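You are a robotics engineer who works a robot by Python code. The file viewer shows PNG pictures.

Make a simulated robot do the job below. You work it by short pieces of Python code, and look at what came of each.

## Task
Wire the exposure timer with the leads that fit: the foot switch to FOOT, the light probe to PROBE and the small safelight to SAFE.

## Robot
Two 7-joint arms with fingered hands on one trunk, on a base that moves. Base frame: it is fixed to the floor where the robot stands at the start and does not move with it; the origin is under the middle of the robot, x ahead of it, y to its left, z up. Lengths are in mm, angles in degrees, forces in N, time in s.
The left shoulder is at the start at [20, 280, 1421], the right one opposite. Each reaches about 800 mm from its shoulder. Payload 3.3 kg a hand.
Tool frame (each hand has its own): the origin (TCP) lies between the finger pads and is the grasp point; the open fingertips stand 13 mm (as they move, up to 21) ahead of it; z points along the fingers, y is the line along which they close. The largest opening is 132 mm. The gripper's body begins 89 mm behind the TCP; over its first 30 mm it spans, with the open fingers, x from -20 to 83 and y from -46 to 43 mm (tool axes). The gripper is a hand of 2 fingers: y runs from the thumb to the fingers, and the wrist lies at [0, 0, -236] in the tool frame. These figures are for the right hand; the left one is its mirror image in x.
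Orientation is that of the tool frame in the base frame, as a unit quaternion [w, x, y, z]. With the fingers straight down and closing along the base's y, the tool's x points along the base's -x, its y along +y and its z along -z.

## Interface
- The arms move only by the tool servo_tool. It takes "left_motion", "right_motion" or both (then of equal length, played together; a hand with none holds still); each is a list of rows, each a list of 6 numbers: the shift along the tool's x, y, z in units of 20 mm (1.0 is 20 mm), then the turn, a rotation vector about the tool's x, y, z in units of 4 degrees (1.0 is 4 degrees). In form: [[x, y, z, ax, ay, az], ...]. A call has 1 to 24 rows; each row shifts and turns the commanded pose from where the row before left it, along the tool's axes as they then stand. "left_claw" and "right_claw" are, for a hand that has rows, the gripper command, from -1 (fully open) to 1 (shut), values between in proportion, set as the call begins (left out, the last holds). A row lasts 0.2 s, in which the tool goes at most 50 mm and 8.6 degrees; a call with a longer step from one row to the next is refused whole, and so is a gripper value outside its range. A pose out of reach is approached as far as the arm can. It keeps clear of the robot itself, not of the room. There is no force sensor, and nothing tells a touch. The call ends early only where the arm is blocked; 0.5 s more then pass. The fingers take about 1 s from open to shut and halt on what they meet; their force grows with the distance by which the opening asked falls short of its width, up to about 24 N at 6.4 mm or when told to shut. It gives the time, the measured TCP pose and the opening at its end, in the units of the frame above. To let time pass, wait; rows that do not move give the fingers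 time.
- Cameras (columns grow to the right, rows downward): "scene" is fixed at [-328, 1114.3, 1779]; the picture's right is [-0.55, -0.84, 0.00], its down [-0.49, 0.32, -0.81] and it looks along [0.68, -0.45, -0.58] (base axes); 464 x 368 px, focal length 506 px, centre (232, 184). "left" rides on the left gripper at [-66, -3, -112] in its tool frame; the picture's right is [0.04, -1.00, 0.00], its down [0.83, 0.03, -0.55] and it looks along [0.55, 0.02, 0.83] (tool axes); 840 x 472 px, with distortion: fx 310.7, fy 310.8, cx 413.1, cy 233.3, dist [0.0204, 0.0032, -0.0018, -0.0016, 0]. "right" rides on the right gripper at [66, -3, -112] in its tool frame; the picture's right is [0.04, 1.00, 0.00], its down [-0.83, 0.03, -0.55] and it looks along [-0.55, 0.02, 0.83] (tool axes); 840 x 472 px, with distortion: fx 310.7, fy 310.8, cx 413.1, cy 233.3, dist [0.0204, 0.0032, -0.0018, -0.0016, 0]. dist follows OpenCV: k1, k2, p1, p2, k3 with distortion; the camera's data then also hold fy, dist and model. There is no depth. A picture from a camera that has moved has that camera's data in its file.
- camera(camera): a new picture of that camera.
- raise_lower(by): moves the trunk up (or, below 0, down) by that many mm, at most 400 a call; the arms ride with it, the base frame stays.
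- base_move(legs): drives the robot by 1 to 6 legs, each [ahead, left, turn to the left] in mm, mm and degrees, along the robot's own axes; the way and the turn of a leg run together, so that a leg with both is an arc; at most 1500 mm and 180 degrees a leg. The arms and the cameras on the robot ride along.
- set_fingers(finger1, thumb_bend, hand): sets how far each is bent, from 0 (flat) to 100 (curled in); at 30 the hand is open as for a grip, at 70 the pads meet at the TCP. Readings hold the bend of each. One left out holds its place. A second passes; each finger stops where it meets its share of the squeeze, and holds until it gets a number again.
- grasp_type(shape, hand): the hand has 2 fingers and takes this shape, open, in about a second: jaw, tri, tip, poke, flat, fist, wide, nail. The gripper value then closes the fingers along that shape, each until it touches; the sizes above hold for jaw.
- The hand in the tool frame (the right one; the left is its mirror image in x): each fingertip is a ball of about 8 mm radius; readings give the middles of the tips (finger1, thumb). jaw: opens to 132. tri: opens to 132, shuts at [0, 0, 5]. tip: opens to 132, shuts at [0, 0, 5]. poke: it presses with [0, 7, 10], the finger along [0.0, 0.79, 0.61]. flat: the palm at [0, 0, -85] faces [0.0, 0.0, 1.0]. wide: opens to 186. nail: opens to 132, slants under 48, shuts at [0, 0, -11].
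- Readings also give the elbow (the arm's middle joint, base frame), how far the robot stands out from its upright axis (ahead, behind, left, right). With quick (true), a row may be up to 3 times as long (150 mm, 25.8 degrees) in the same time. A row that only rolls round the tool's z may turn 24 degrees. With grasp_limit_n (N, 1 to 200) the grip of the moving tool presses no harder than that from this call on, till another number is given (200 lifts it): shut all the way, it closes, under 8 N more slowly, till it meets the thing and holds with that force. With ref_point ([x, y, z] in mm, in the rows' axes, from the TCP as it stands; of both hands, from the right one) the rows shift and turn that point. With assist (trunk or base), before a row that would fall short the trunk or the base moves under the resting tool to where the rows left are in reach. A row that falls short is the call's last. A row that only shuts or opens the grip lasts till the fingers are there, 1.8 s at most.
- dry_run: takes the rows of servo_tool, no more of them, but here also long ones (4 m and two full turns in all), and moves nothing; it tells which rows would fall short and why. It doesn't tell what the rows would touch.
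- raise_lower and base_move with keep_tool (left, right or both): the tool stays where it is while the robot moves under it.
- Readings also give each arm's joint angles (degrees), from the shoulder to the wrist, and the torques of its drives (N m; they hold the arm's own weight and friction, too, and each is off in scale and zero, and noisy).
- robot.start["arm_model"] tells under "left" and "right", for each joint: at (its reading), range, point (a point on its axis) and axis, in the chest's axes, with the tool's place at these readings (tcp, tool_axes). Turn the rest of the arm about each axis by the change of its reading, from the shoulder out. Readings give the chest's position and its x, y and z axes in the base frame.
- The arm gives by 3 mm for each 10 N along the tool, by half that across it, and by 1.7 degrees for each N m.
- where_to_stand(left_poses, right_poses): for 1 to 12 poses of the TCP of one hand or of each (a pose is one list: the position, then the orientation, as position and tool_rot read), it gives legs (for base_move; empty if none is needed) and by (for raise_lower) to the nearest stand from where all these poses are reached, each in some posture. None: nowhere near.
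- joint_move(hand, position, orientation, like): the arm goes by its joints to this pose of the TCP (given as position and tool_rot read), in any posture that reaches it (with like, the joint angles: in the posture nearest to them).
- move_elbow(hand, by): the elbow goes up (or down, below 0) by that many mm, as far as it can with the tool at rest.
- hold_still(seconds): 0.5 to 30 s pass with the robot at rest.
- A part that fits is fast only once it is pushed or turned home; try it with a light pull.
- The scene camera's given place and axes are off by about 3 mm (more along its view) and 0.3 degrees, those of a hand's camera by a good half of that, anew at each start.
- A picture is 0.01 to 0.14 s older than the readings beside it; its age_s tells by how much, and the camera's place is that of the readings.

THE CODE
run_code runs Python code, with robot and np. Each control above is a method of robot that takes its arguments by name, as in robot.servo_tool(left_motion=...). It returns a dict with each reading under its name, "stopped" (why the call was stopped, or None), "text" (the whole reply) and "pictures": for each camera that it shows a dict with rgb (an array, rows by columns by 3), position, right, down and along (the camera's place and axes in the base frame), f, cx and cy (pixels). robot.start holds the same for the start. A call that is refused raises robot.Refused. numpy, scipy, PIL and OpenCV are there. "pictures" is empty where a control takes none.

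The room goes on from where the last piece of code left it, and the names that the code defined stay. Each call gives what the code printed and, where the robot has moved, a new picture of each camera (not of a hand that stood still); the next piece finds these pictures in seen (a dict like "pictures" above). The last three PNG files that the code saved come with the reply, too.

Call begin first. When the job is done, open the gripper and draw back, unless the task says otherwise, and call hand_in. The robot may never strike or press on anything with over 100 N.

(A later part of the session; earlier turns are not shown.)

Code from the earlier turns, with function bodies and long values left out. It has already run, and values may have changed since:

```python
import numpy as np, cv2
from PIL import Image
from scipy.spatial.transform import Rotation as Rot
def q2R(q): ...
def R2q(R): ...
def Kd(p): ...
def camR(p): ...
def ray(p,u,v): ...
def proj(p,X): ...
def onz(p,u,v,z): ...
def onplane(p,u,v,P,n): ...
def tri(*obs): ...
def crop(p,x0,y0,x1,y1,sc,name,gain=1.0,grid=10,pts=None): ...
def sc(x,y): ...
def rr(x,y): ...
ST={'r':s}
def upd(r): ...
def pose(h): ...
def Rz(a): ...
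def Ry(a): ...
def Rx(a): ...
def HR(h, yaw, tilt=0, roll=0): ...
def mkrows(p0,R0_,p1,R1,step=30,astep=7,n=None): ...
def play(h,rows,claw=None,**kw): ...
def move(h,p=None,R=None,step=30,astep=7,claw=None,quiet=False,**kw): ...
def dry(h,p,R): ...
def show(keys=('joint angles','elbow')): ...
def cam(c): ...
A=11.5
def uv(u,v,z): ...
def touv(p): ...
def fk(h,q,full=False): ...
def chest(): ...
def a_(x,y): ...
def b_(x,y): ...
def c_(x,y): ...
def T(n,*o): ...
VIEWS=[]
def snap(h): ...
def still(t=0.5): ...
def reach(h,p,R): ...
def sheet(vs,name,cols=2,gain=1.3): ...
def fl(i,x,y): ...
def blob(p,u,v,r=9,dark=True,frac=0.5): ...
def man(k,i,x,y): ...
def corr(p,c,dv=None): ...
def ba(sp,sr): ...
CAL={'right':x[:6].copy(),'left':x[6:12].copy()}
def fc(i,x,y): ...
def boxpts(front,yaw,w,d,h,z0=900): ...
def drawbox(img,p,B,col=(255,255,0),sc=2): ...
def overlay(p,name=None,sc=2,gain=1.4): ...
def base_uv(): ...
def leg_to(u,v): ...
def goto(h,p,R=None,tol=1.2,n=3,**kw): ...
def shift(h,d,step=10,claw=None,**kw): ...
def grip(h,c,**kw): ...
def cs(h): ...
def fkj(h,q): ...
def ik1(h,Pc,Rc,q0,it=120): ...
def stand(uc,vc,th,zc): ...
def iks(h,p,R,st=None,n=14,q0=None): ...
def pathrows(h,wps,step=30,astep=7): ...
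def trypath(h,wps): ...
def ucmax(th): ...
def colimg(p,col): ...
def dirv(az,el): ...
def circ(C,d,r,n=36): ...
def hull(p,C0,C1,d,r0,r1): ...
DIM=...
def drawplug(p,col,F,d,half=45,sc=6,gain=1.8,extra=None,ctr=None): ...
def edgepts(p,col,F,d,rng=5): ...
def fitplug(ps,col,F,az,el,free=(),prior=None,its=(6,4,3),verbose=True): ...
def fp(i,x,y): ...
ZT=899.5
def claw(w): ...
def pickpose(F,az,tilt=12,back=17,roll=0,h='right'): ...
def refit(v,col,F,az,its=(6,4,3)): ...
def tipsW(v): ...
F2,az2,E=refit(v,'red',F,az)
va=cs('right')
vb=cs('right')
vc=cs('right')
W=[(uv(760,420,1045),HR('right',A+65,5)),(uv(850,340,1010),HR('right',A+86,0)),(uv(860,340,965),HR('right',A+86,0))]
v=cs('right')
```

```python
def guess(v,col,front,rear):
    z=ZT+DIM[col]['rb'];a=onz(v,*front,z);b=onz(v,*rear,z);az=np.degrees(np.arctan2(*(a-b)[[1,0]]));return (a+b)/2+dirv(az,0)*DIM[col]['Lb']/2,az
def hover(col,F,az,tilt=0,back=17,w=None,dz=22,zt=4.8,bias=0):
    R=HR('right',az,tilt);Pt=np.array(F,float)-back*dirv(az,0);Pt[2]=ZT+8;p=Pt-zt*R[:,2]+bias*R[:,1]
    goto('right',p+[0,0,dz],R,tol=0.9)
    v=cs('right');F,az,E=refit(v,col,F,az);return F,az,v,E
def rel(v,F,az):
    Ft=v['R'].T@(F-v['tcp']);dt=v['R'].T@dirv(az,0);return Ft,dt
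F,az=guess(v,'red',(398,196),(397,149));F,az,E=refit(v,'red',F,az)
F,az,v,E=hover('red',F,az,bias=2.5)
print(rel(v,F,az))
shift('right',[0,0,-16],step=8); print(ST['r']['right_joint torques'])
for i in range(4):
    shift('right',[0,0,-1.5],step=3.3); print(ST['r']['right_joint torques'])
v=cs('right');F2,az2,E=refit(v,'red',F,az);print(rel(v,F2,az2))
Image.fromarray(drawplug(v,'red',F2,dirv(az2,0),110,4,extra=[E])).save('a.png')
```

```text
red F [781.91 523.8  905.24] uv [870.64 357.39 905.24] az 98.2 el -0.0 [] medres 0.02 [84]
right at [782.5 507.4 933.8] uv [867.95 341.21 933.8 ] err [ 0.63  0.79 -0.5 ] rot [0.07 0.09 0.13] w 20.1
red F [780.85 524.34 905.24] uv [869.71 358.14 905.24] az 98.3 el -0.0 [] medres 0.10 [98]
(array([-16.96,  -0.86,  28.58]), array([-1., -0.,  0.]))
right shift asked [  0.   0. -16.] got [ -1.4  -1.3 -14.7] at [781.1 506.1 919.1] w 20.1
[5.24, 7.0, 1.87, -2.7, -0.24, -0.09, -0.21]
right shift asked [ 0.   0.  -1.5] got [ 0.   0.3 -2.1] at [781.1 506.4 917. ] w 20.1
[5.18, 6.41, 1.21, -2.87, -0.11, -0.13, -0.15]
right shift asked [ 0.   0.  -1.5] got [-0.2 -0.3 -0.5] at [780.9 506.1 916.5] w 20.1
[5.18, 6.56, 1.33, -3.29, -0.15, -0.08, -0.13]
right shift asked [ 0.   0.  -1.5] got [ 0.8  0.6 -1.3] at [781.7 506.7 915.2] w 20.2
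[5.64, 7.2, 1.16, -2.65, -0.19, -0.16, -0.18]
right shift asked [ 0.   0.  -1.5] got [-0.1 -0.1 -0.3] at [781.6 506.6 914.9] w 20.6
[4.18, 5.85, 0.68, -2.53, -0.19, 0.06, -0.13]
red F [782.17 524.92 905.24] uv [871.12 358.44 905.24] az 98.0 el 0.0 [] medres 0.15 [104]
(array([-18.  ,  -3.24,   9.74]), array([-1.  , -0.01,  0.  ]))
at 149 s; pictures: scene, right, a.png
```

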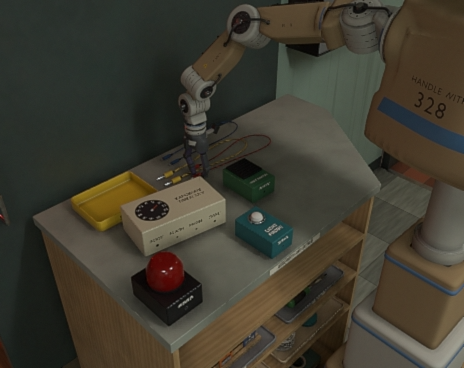

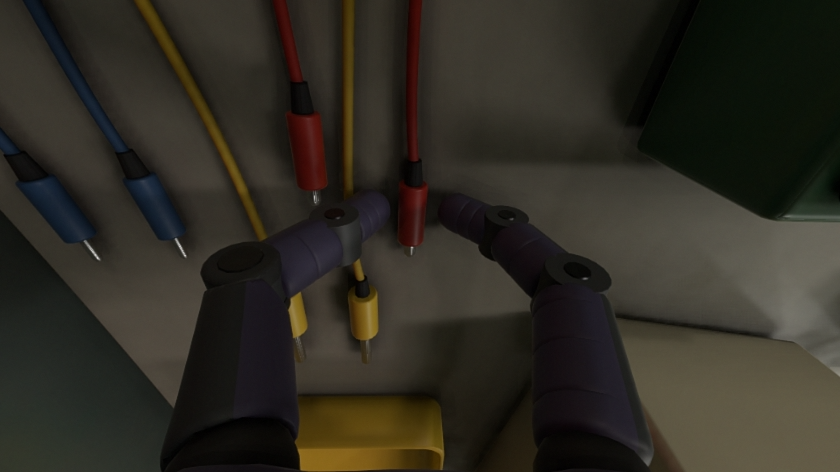

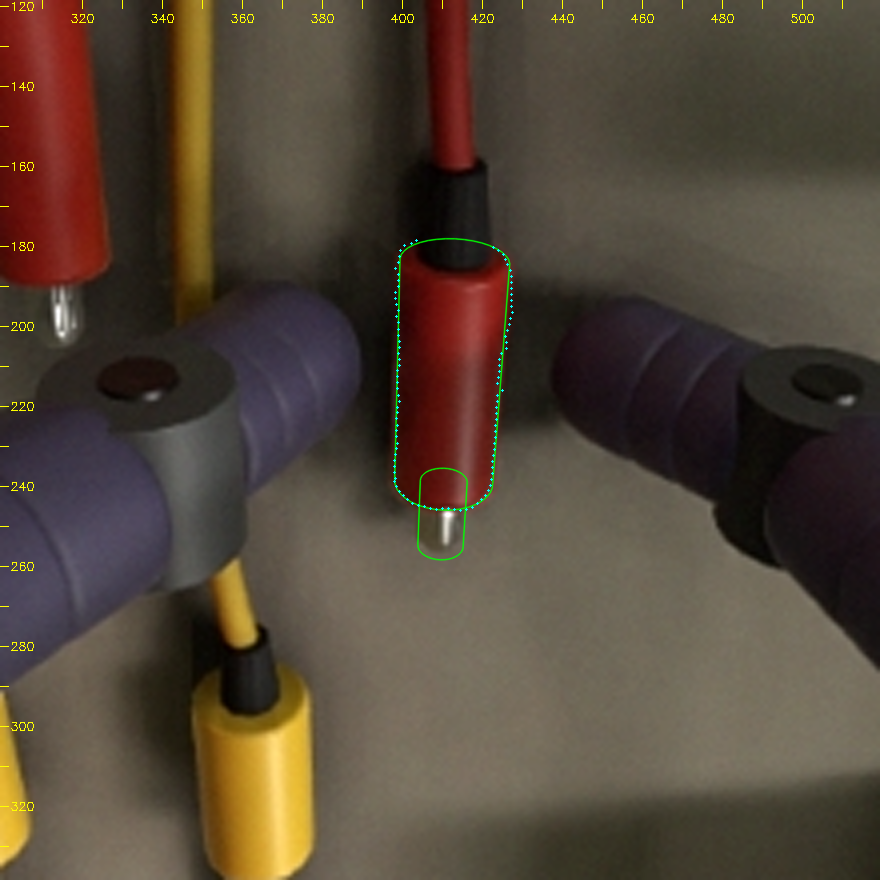

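```python
grip('right',1,grasp_limit_n=12)
shift('right',[0,0,5],step=5)
va=cs('right')
shift('right',uv(-33,22,0),step=8)
vs=[va,cs('right')]
for i in range(2):
    r=still(5);print(r['right_width']);vs.append(cs('right'))
Image.fromarray(np.hstack([crop(v,360,140,470,270,4,None,2) for v in vs])).save('a.png')
```

```text
width 7.4 [[0.3, 11.9, 5.0], [0.6, -12.8, 5.1]] [67.0, 68.0]
right shift asked [0. 0. 5.] got [-1.5  0.8  3.2] at [782.7 505.6 918.3] w 8.8
right shift asked [-36.72  14.98   0.  ] got [-36.1  17.6  -0.8] at [746.6 523.2 917.5] w 8.8
8.8
8.8
at 162 s; pictures: scene, right, a.png
```

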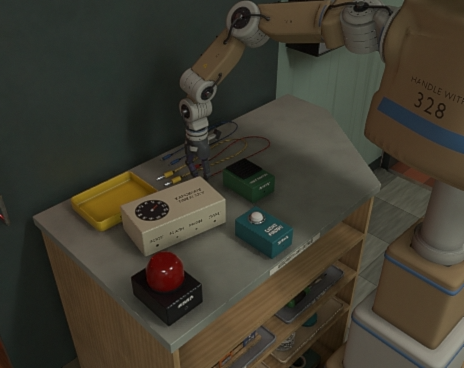

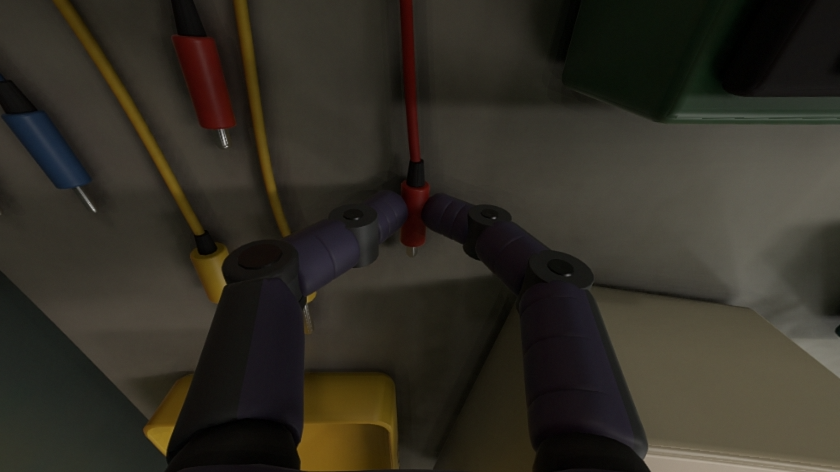

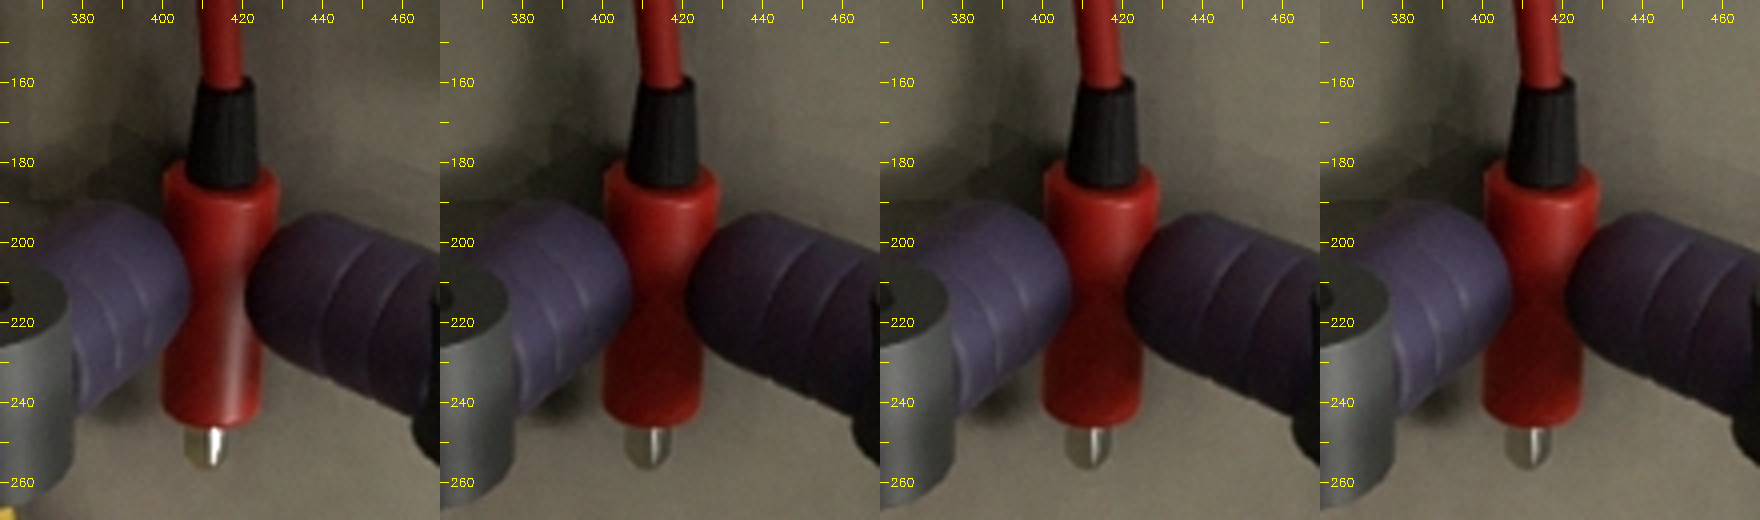

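```python
shift('right',[0,0,-3],step=3)
grip('right',claw(22))
shift('right',[0,0,70],step=15)
v=cs('right');F,az,E=refit(v,'red',uv(837,380,905),98)
r=upd(robot.grasp_type(shape='nail',hand='right'))
grip('right',claw(23))
F,az,v,E=hover('red',F,az,zt=-12,dz=15,back=18)
print(rel(v,F,az),v['tips'])
Image.fromarray(drawplug(v,'red',F,dirv(az,0),150,4,extra=[E,proj(v,tipsW(v))])).save('a.png')
```

```text
right shift asked [ 0.  0. -3.] got [-0.6 -0.4 -3.1] at [745.7 522.4 914.6] w 8.8
width 22.0 [[0.0, 18.6, 5.4], [-0.3, -18.6, 5.1]] [64.0, 63.0]
right shift asked [ 0.  0. 70.] got [-1.7 -1.3 70.4] at [744.3 521.5 985.3] w 22.3
red F [743.41 538.99 905.23] uv [835.95 379.95 905.23] az 99.4 el 0.0 [] medres 0.03 [85]
width 22.4 [[0.4, 18.1, -10.6], [0.2, -20.0, -10.0]] [70.0, 53.0]
right at [747.1 521.  910.3] uv [835.97 361.59 910.3 ] err [ 0.74 -0.23 -0.2 ] rot [ 0.16  0.01 -0.11] w 22.8
red F [743.98 539.   905.2 ] uv [836.5  379.86 905.2 ] az 99.4 el 0.0 [] medres 0.16 [106]
(array([-18.26,   0.16,   5.15]), array([-1.,  0.,  0.])) [[-0.2, 19.1, -10.8], [0.2, -20.0, -10.0]]
at 170 s; pictures: scene, right, a.png
```

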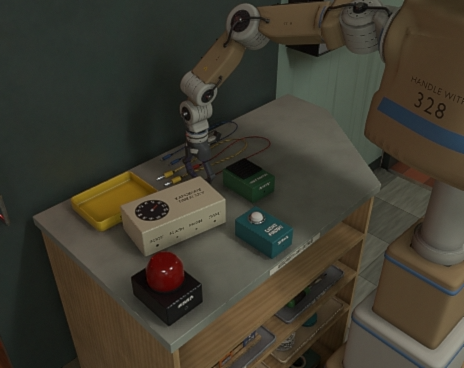

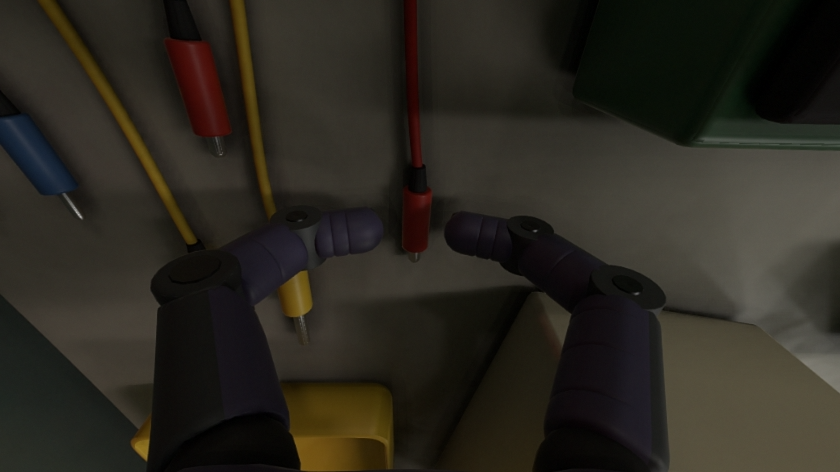

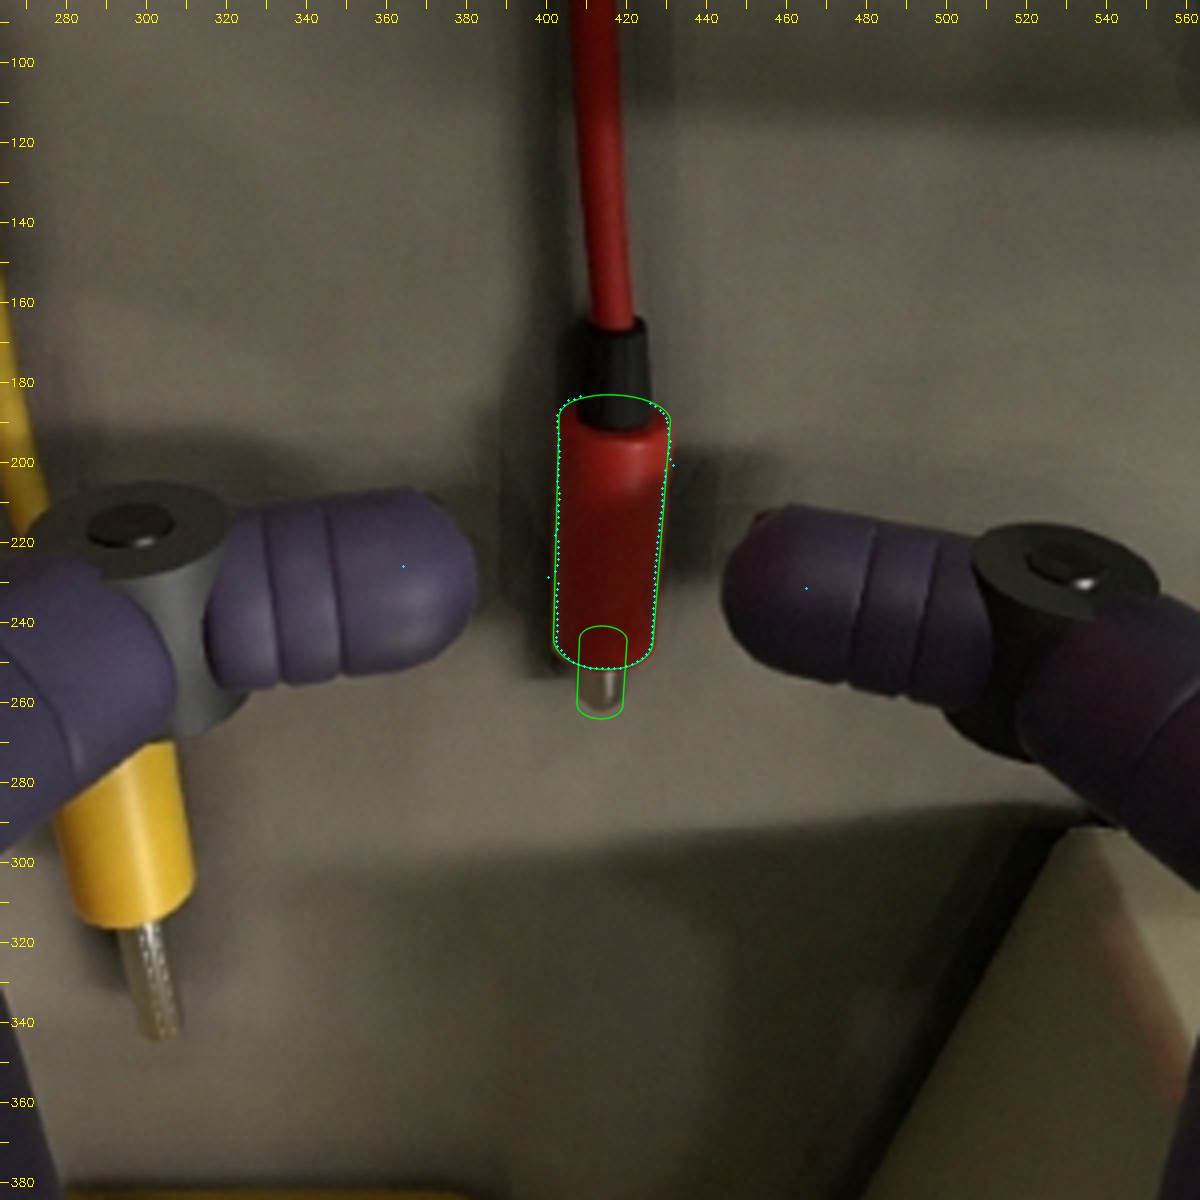

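```python
shift('right',[0,0,-6],step=6); print(ST['r']['right_joint torques'])
for i in range(5):
    shift('right',[0,0,-1.5],step=3.3); print(ST['r']['right_joint torques'],ST['r']['right_fingertips'])
v=cs('right');F2,az2,E=refit(v,'red',F,az);print(rel(v,F2,az2))
Image.fromarray(drawplug(v,'red',F2,dirv(az2,0),110,4,extra=[E])).save('a.png')
```

```text
right shift asked [ 0.  0. -6.] got [-1.4 -0.8 -4.3] at [745.7 520.2 906. ] w 22.8
[5.75, 6.35, 1.7, -2.13, -0.07, -0.19, -0.11]
right shift asked [ 0.   0.  -1.5] got [ 0.3  1.2 -3.1] at [746.  521.4 902.9] w 22.8
[5.82, 6.81, 1.75, -2.3, -0.19, -0.1, -0.21] [[-0.2, 19.1, -10.8], [0.2, -20.0, -10.0]]
right shift asked [ 0.   0.  -1.5] got [ 1.5  0.  -1.3] at [747.5 521.4 901.6] w 22.8
[5.84, 7.21, 1.64, -2.27, -0.17, -0.15, -0.2] [[-0.2, 19.1, -10.8], [0.2, -20.0, -10.0]]
right shift asked [ 0.   0.  -1.5] got [-0.5 -0.3 -0.3] at [747.  521.1 901.3] w 22.8
[5.85, 6.65, 1.53, -2.48, -0.13, -0.04, -0.17] [[-0.2, 19.1, -10.8], [0.2, -20.0, -10.0]]
right shift asked [ 0.   0.  -1.5] got [ 0.5 -0.6 -1.4] at [747.5 520.5 899.9] w 22.8
[5.74, 6.56, 1.49, -2.3, -0.08, -0.18, -0.15] [[-0.2, 19.1, -10.8], [0.2, -20.0, -10.0]]
right shift asked [ 0.   0.  -1.5] got [ 1.7 -0.9 -2. ] at [749.2 519.6 897.9] w 22.8
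[5.73, 6.68, 1.54, -2.58, -0.13, -0.04, -0.14] [[-0.2, 19.1, -10.8], [0.2, -20.0, -10.0]]
red F [744.1  540.24 905.21] uv [836.87 381.05 905.21] az 99.9 el 0.0 [] medres 0.17 [112]
(array([-21.22,   1.69,  -7.25]), array([-1.  ,  0.01,  0.  ]))
at 174 s; pictures: scene, right, a.png
```

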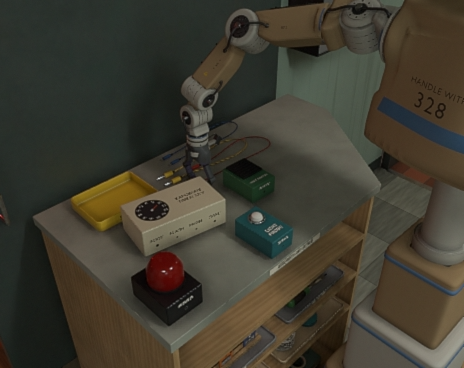

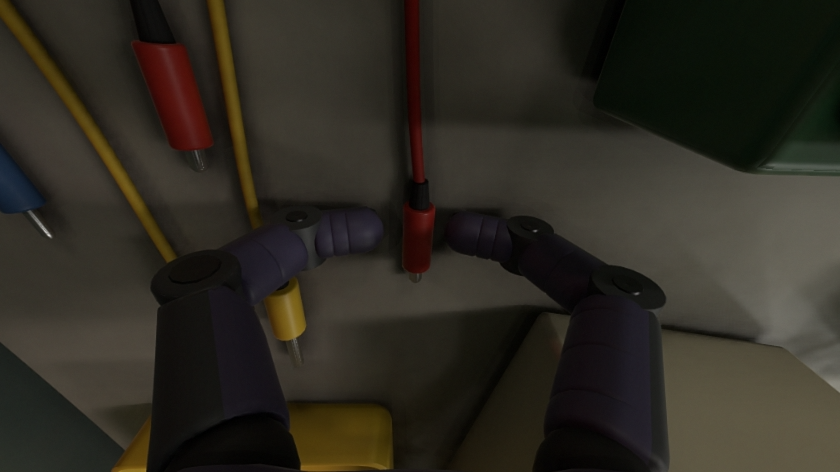

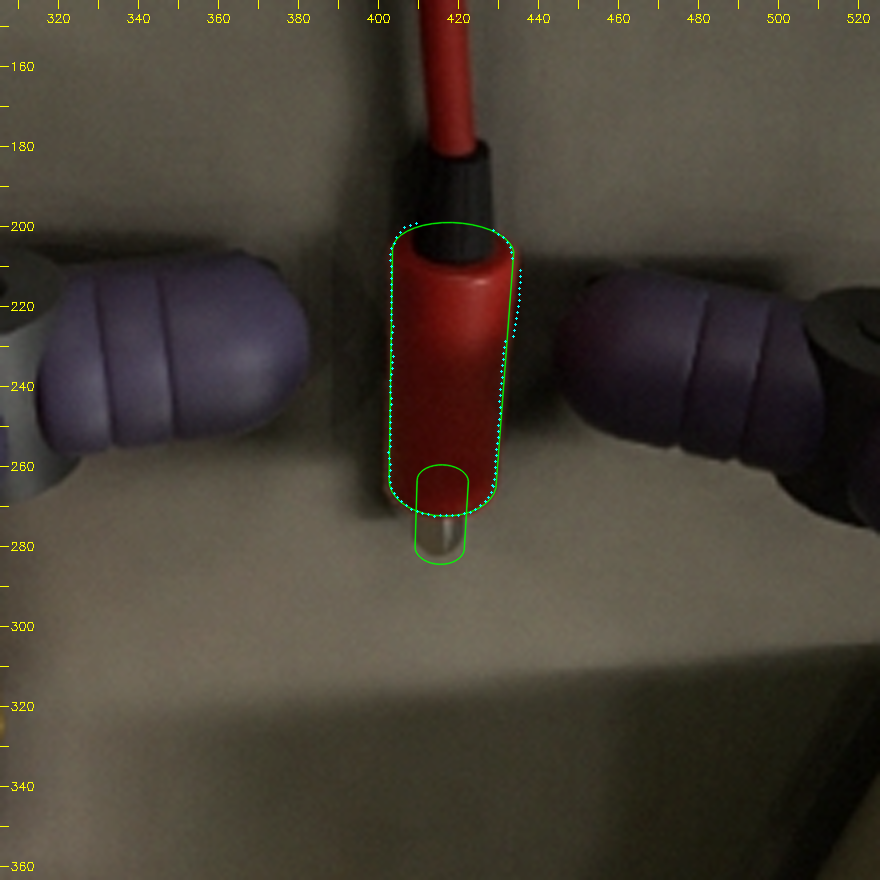

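```python
def tshift(h,d,rot=(0,0,0),n=1,**kw):
    p=pose(h)[0];row=[float(x) for x in list(np.array(d)/20/n)+list(np.array(rot)/4/n)]
    r=play(h,[row]*n,**kw);return r
def tq(h='right'): return np.array(ST['r'][h+'_joint torques'])
def touchdown(maxd=8,step=1.0,thr=1.0):
    t0=tq();z0=pose('right')[0][2]
    for i in range(int(maxd/step)):
        tshift('right',[0,0,step]);t=tq()
        P,T_,J,pts=fkj('right',ST['r']['right_joint angles']);Jz=(chest()[1]@J[:3])[2]/1000
        f=-np.dot(Jz[:4],(t-t0)[:4])/np.dot(Jz[:4],Jz[:4])
        print('  z %.1f f %.1f w %.1f'%(pose('right')[0][2],f,ST['r']['right_width']))
        if f>thr: return True
    return False
tshift('right',[-3.5,1.5,0])
touchdown(thr=2.5)
v=cs('right');F2,az2,E=refit(v,'red',F,az);print(rel(v,F2,az2))
Image.fromarray(drawplug(v,'red',F2,dirv(az2,0),110,4,extra=[E])).save('a.png')
```

```text
z 896.7 f 2.6 w 22.8
red F [745.05 539.77 905.23] uv [837.7  380.39 905.23] az 99.5 el 0.0 [] medres 0.21 [116]
(array([-15.94,  -2.87,  -8.48]), array([-1.,  0.,  0.]))
at 175 s; pictures: scene, a.png
```

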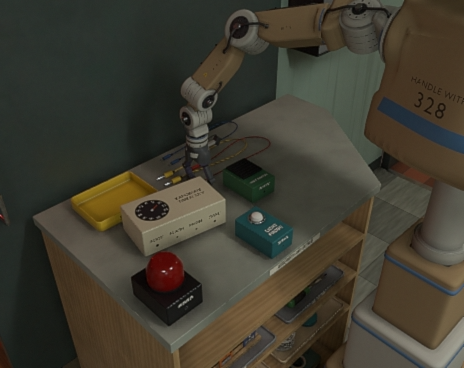

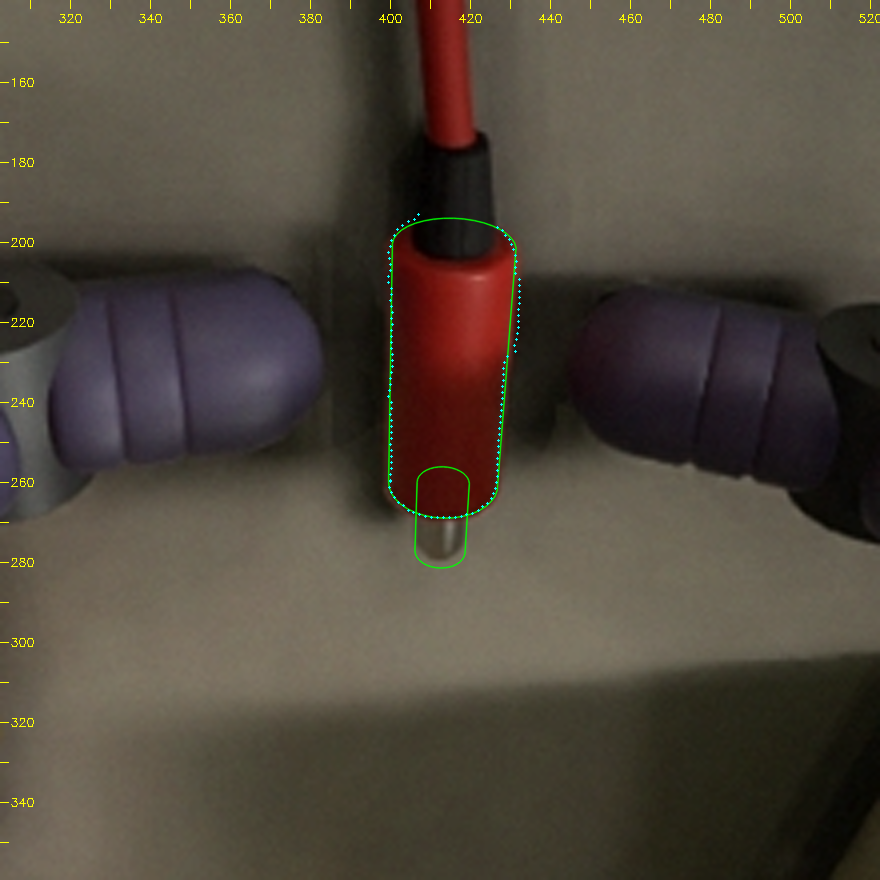

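```python
MOUNT={}
for h in('right','left'):
    vv=[v_ for v_ in VIEWS if v_['hand']==h]
    Rm=Rot.from_matrix([v_['R'].T@camR(v_) for v_ in vv]).mean().as_matrix()
    t=np.array([66 if h=='right' else -66,-3,-112.]);print(h,np.mean([v_['R'].T@(v_['position']-v_['tcp']) for v_ in vv],0))
    c=CAL[h];MOUNT[h]=(t+Rm@c[:3],Rm@Rot.from_rotvec(np.radians(c[3:])).as_matrix())
def toolof(v):
    t,Rm=MOUNT[v['hand']];R=camR(v)@Rm.T;return v['position']-R@t,R
def rel(v,F,az,el=0):
    p,R=toolof(v);return R.T@(F-p),R.T@dirv(az,el)
print(rel(v,F2,az2))
tshift('right',[0,0,1.0]);print(tq())
v0=cs('right')
grip('right',1,grasp_limit_n=5)
va=cs('right')
tshift('right',[0,0,-16],n=2);print(ST['r']['right_width'],ST['r']['right_fingertips'])
vb=cs('right')
Image.fromarray(np.hstack([crop(v,350,160,480,300,4,None,2) for v in (v0,va,vb)])).save('a.png')
```

```text
right [  64.76   -2.22 -111.84]
left [ -65.86   -2.05 -111.43]
(array([-15.58,  -0.57,  -7.94]), array([-1.,  0.,  0.]))
[ 5.56  5.41  1.26 -1.64 -0.08  0.17 -0.15]
width 13.4 [[0.3, 13.1, -10.9], [0.5, -12.9, -11.6]] [72.0, 57.0]
8.5 [[0.0, 11.6, -11.0], [0.5, -12.9, -11.6]]
at 177 s; pictures: scene, right, a.png
```

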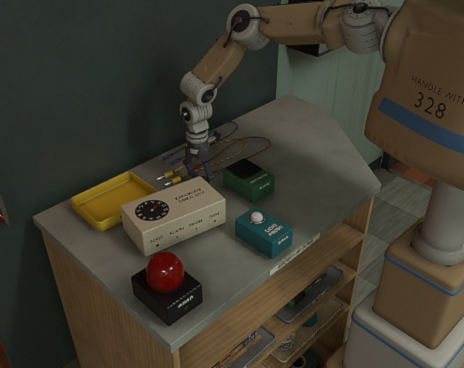

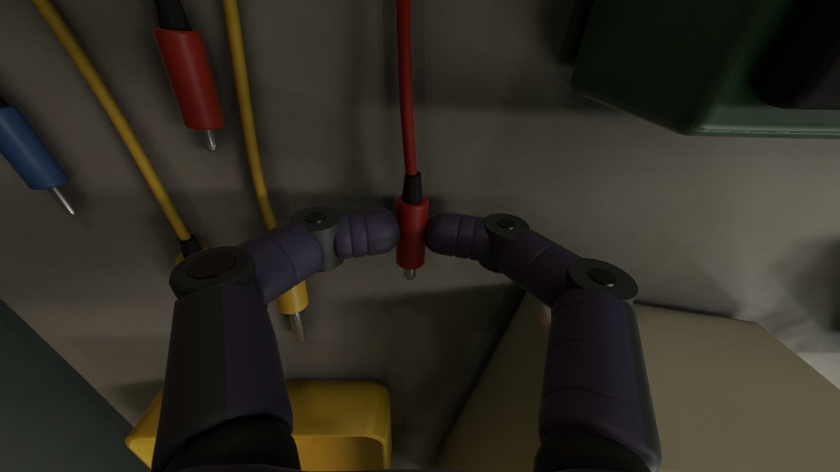

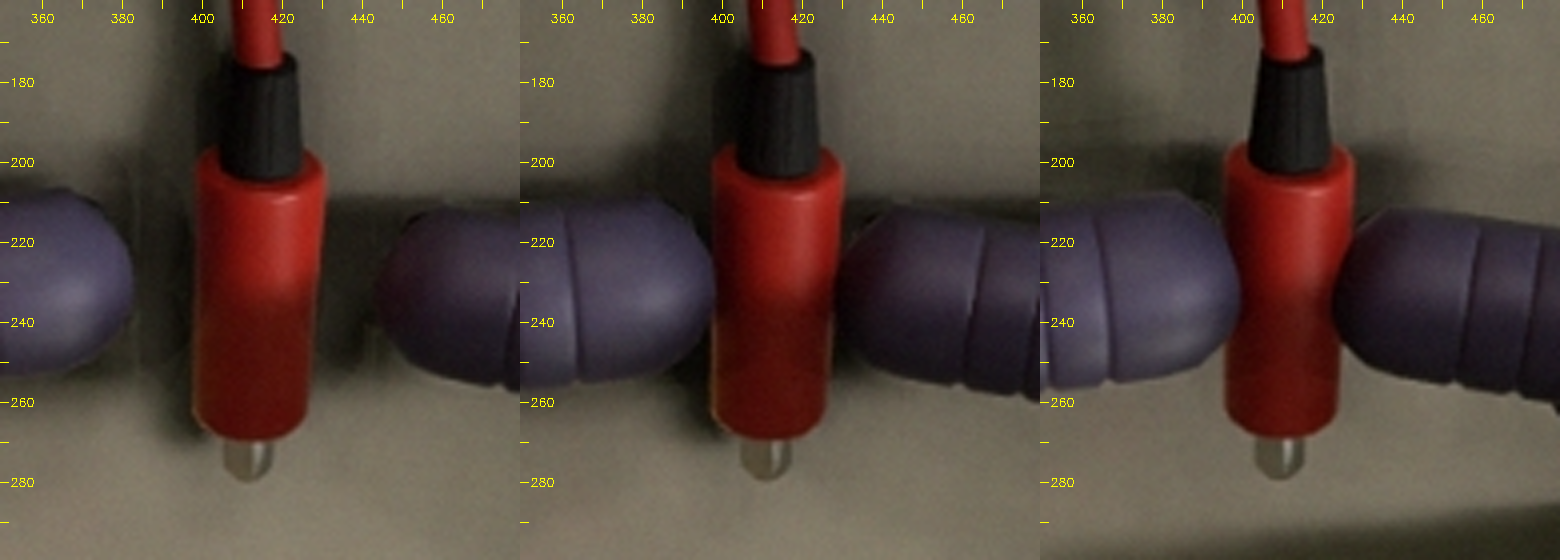

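```python
REF=dict(v0=v0,vb=vb)
vs=[vb]
for f in(10,16,200):
    grip('right',1,grasp_limit_n=f);r=still(1.5);print(r['right_width']);vs.append(cs('right'))
Image.fromarray(np.hstack([crop(v,360,160,470,300,4,None,2) for v in vs])).save('a.png')
```

```text
width 7.2 [[0.3, 9.7, -12.6], [0.0, -12.8, -12.7]] [74.0, 57.0]
6.7
width 6.2 [[0.0, 9.5, -11.6], [0.3, -11.5, -11.9]] [74.0, 58.0]
6.0
width 5.5 [[0.1, 9.7, -12.1], [0.3, -11.5, -11.9]] [74.0, 58.0]
5.5
at 184 s; pictures: scene, right, a.png
```

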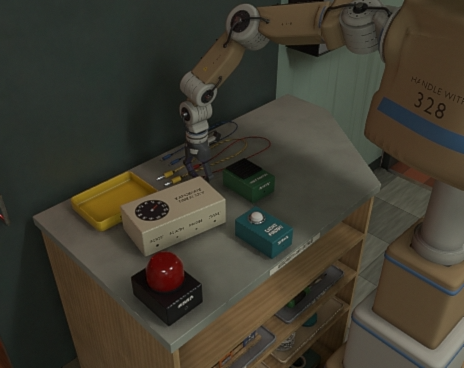

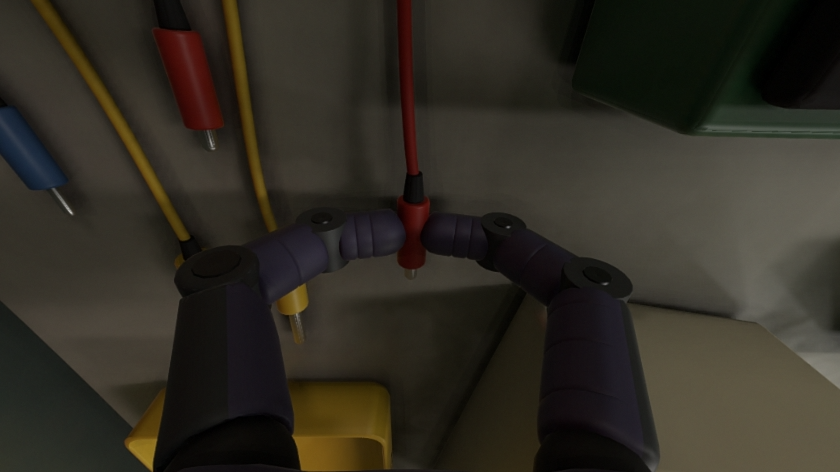

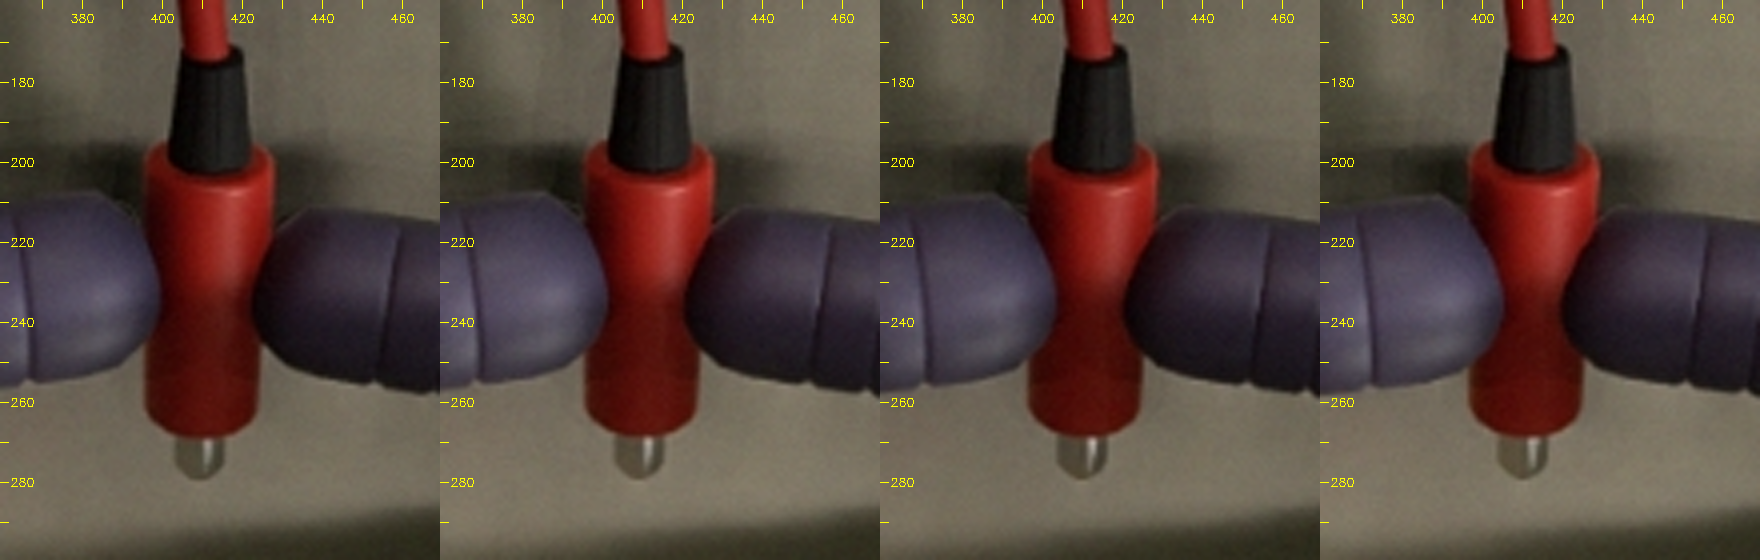

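```python
def patchshift(a,b,box):
    x0,y0,x1,y1=box;g=lambda v: cv2.GaussianBlur(v['rgb'].astype(np.float32),(0,0),0.8)
    t=g(a)[y0:y1,x0:x1];m=12;I=g(b)[y0-m:y1+m,x0-m:x1+m];r=cv2.matchTemplate(I,t,cv2.TM_CCOEFF_NORMED);j,i=np.unravel_index(r.argmax(),r.shape);return i-m,j-m,round(float(r.max()),2)
grip('right',1,grasp_limit_n=14)
vs=[cs('right')]
for i in range(4):
    shift('right',uv(-3,0,25),step=8);vs.append(cs('right'))
    ps=patchshift(vs[0],vs[-1],(398,185,428,215));print(ps)
    if max(abs(ps[0]),abs(ps[1]))>3: break
Image.fromarray(np.hstack([crop(v,365,140,460,300,4,None,2) for v in vs])).save('a.png')
```

```text
width 4.9 [[-0.1, 9.7, -10.8], [0.2, -11.4, -12.6]] [74.0, 58.0]
right shift asked [-2.94 -0.6  25.  ] got [-1.7 -0.7 26.3] at [744.7 521.9 936.2] w 4.8
(np.int64(0), np.int64(0), 0.99)
right shift asked [-2.94 -0.6  25.  ] got [-3.7 -1.6 24.7] at [741.  520.3 960.9] w 4.8
(np.int64(0), np.int64(0), 0.97)
right shift asked [-2.94 -0.6  25.  ] got [-3.5  2.2 24.4] at [737.5 522.5 985.3] w 4.8
(np.int64(0), np.int64(0), 0.97)
right shift asked [-2.94 -0.6  25.  ] got [-1.5 -0.8 26.5] at [ 736.   521.7 1011.8] w 4.8
(np.int64(0), np.int64(-1), 0.96)
at 189 s; pictures: scene, right, a.png
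```

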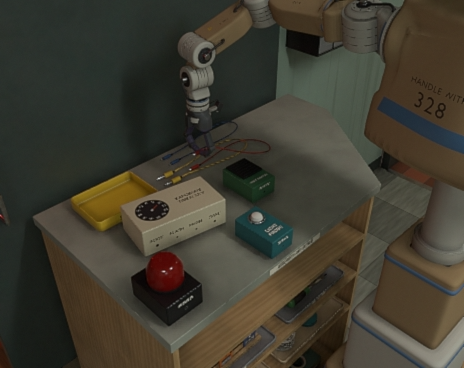

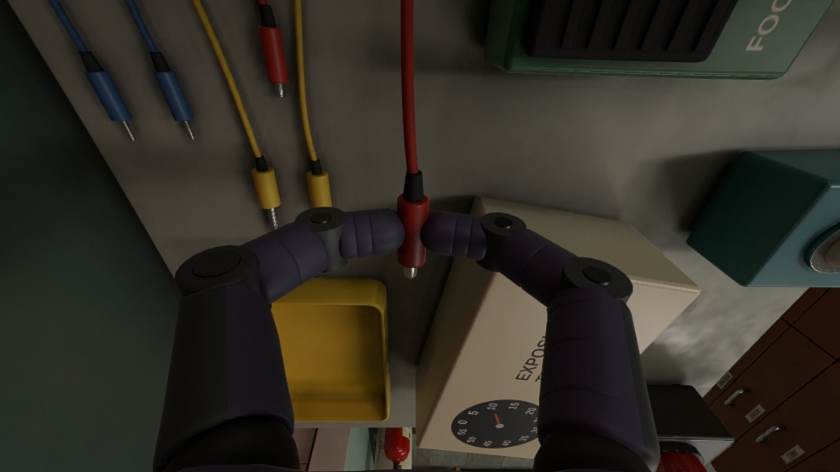

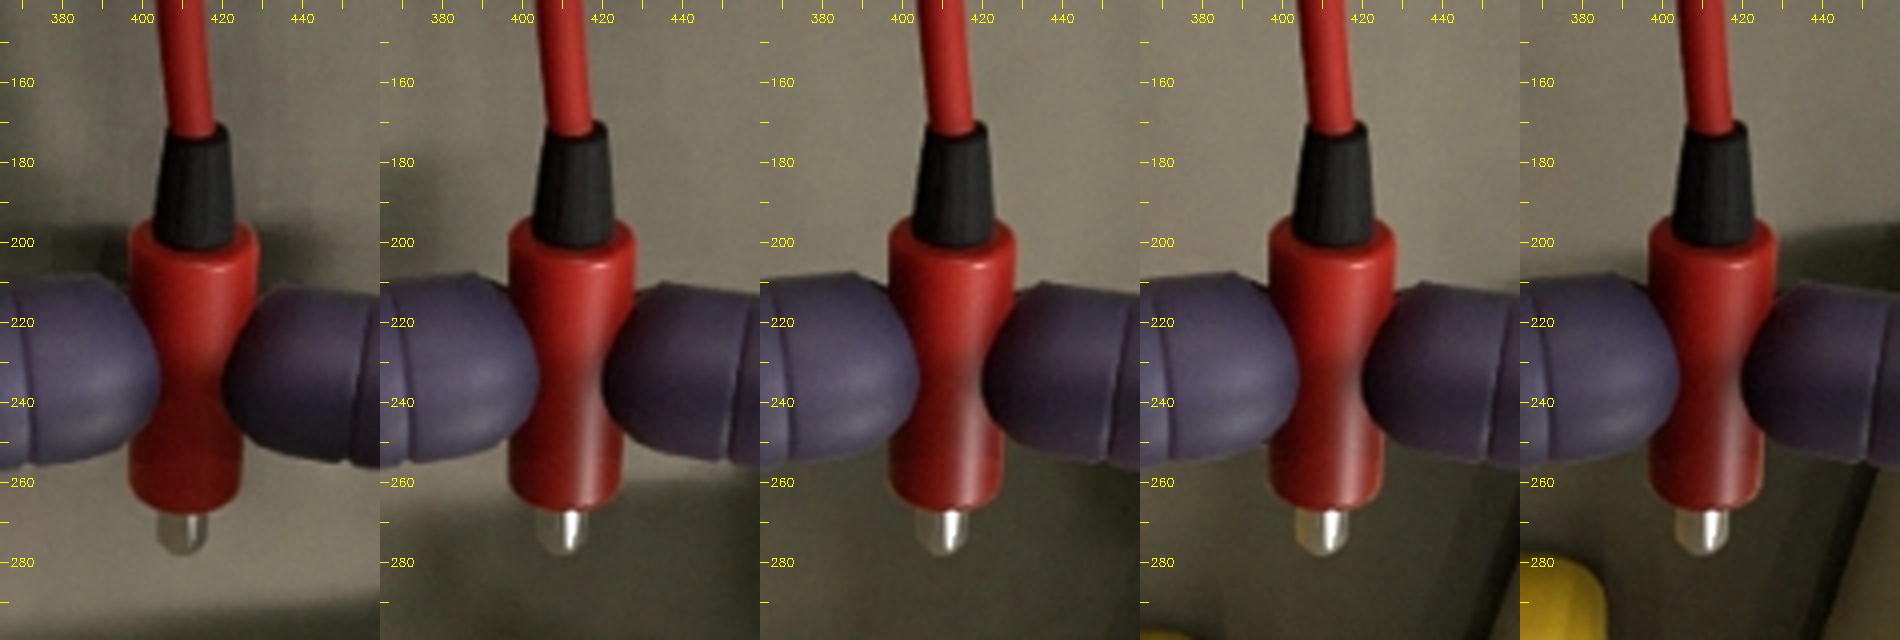

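```python
def carry(W,ref,box=(398,185,428,215),step=10,astep=3):
    vs=[]
    if not trypath('right',W): return vs
    for w in W:
        r=move('right',*w,step=step,astep=astep,quiet=True);vs.append(cs('right'));ps=patchshift(ref,vs[-1],box)
        print(touv(pose('right')[0]),'shift',int(ps[0]),int(ps[1]),ps[2],'w',r['right_width'],r['right_joint angles'])
        if max(abs(ps[0]),abs(ps[1]))>3 or r.get('stopped'): break
    return vs
ref=vs[-1]
W=[(uv(770,385,1010),HR('right',A+80,0)),(uv(710,400,1010),HR('right',A+68,0)),(uv(660,420,1010),HR('right',A+55,0)),(uv(610,440,1010),HR('right',A+40,0))]
vs=carry(W,ref)
Image.fromarray(np.hstack([crop(v,365,140,460,300,4,None,2) for v in [ref]+vs])).save('a.png')
crop(cam('scene'),100,90,330,290,4,'b.png',1.6,0);
```

```text
every row is in reach
[ 769.05  384.29 1010.3 ] shift -1 -1 0.85 w 4.8 [73.9, 89.9, -100.5, 95.0, -63.7, -2.2, 13.5]
[ 709.49  399.98 1010.  ] shift 0 0 0.98 w 4.8 [73.0, 86.5, -98.8, 106.4, -65.1, -8.3, 39.3]
[ 660.15  418.8  1009.5 ] shift 0 -1 0.97 w 4.6 [72.5, 79.5, -96.9, 111.0, -68.4, -11.4, 63.3]
[ 609.64  440.91 1010.4 ] shift -1 -1 0.94 w 4.6 [74.5, 70.6, -97.8, 113.8, -71.1, -13.8, 90.3]
at 196 s; pictures: scene, right, a.png, b.png
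```

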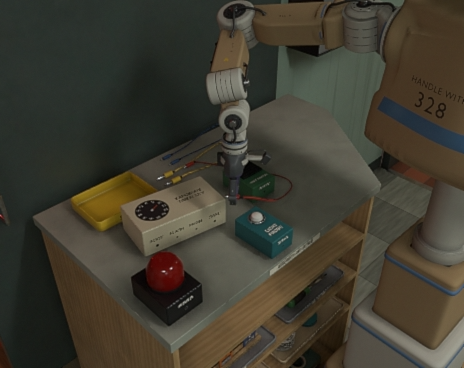

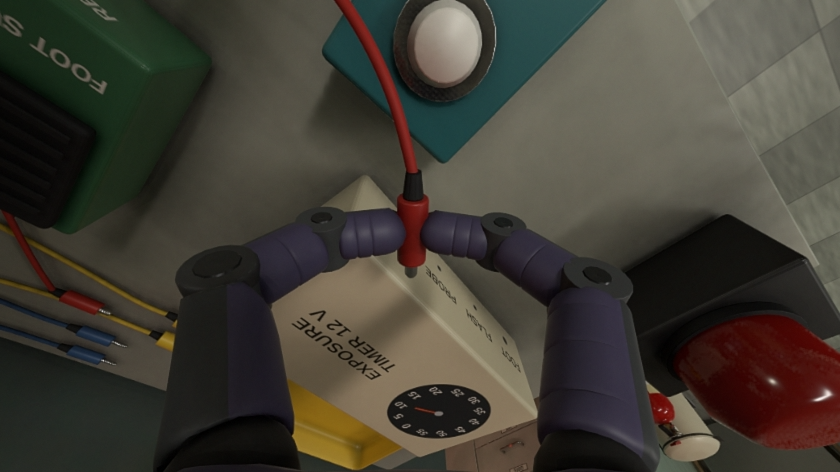

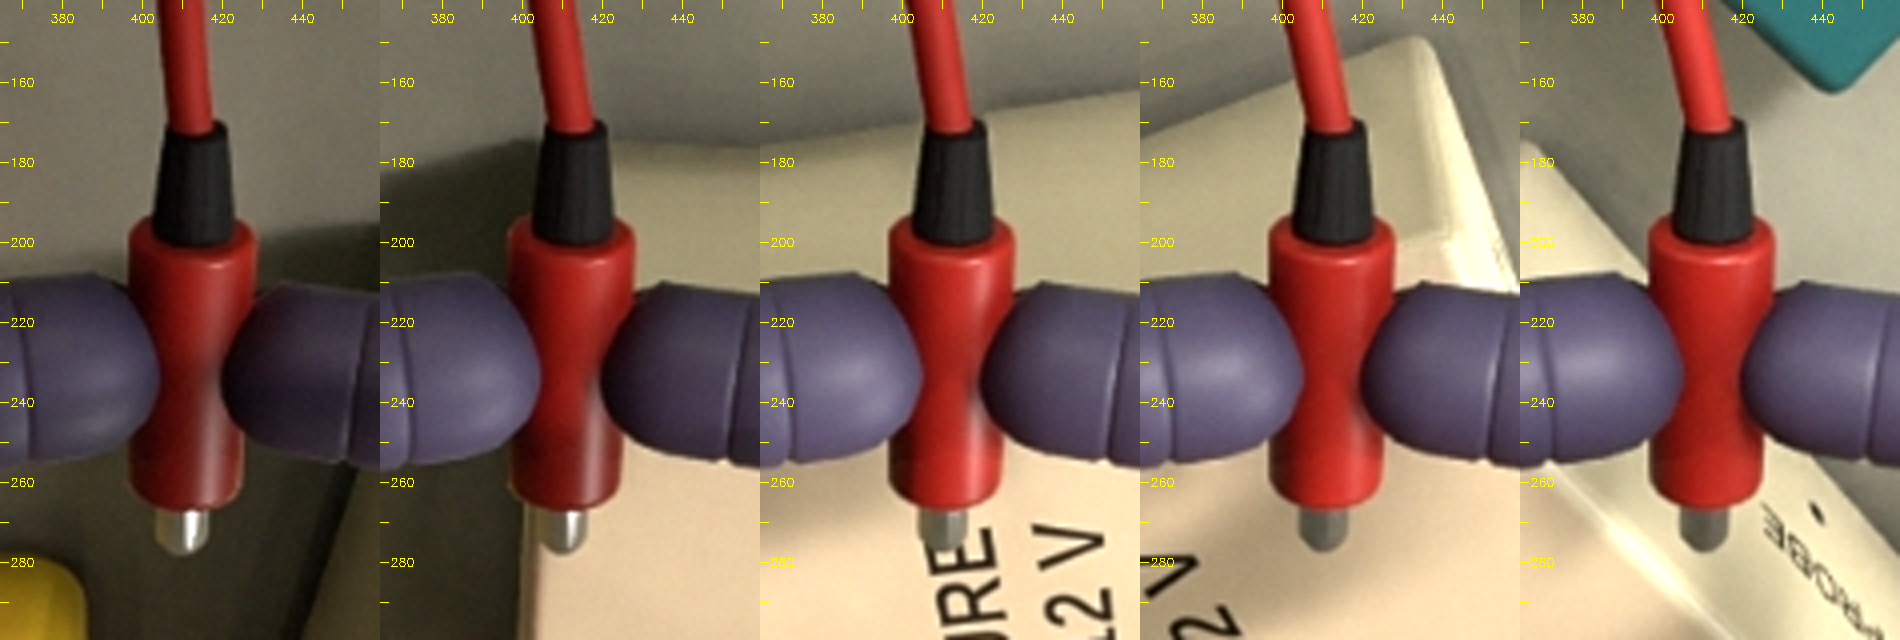

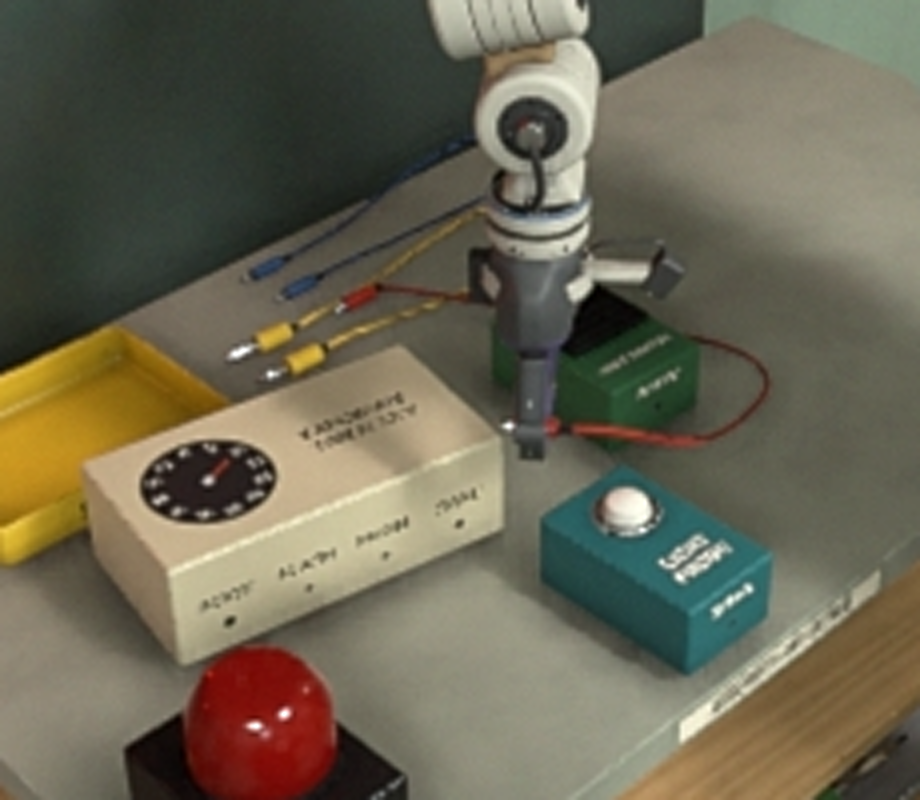

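```python
def drive(wps,keep=None):
    for (u,v,th) in wps:
        b=base_uv();legs=[]
        if np.hypot(u-b[0],v-b[1])>6: legs.append(leg_to(u,v))
        if abs(th-b[2])>1.5: legs.append([0,0,float(th-b[2])])
        if not legs: continue
        r=upd(robot.base_move(legs=legs,**({'keep_tool':keep} if keep else {})))
        print('base',base_uv(),'tool',touv(pose('right')[0]),r['right_joint angles'],r['right_width'],'t',r['time'])
        if r.get('stopped'): return False
    return True
drive([(105,200,60),(105,420,30),(105,620,0)],keep='right')
v=cs('right');print(patchshift(ref,v,(398,185,428,215)));show()
```

```text
base [105.86 198.28  60.5 ] tool [ 608.19  445.29 1009.3 ] [81.3, 30.2, -100.0, 63.2, -73.4, -0.5, 54.1] 4.7 t 203.0
base [ 97.95 421.23  29.5 ] tool [ 610.3   444.14 1010.3 ] [81.3, 20.3, -99.7, 65.9, -74.7, -2.4, 35.9] 4.7 t 212.3
base [108.2  616.61   0.5 ] tool [ 612.2   443.45 1010.  ] [82.2, -5.4, -117.1, 24.6, -70.7, 20.2, -3.9] 4.7 t 221.2
(np.int64(-1), np.int64(-2), 0.84)
left [257.0, 950.4, 1281.1] 132.1 [[132.1, 41.1, -100.5, 128.6, -83.7, 25.3, 86.5], [84.4, 1111.4, 1573.4]]
right [511.5, 556.6, 1010.0] 4.7 [[82.2, -5.4, -117.1, 24.6, -70.7, 20.2, -3.9], [326.6, 467.2, 1366.6]]
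[-16.9, 625.8, 12.0] [-12.8, 629.7, 1416.8] [0.0043, 0.002, 1.0] [-699.0, 62.0] [553.0, 295.0, 516.0, 336.0] 221.2
at 221 s; pictures: scene, right, left
```

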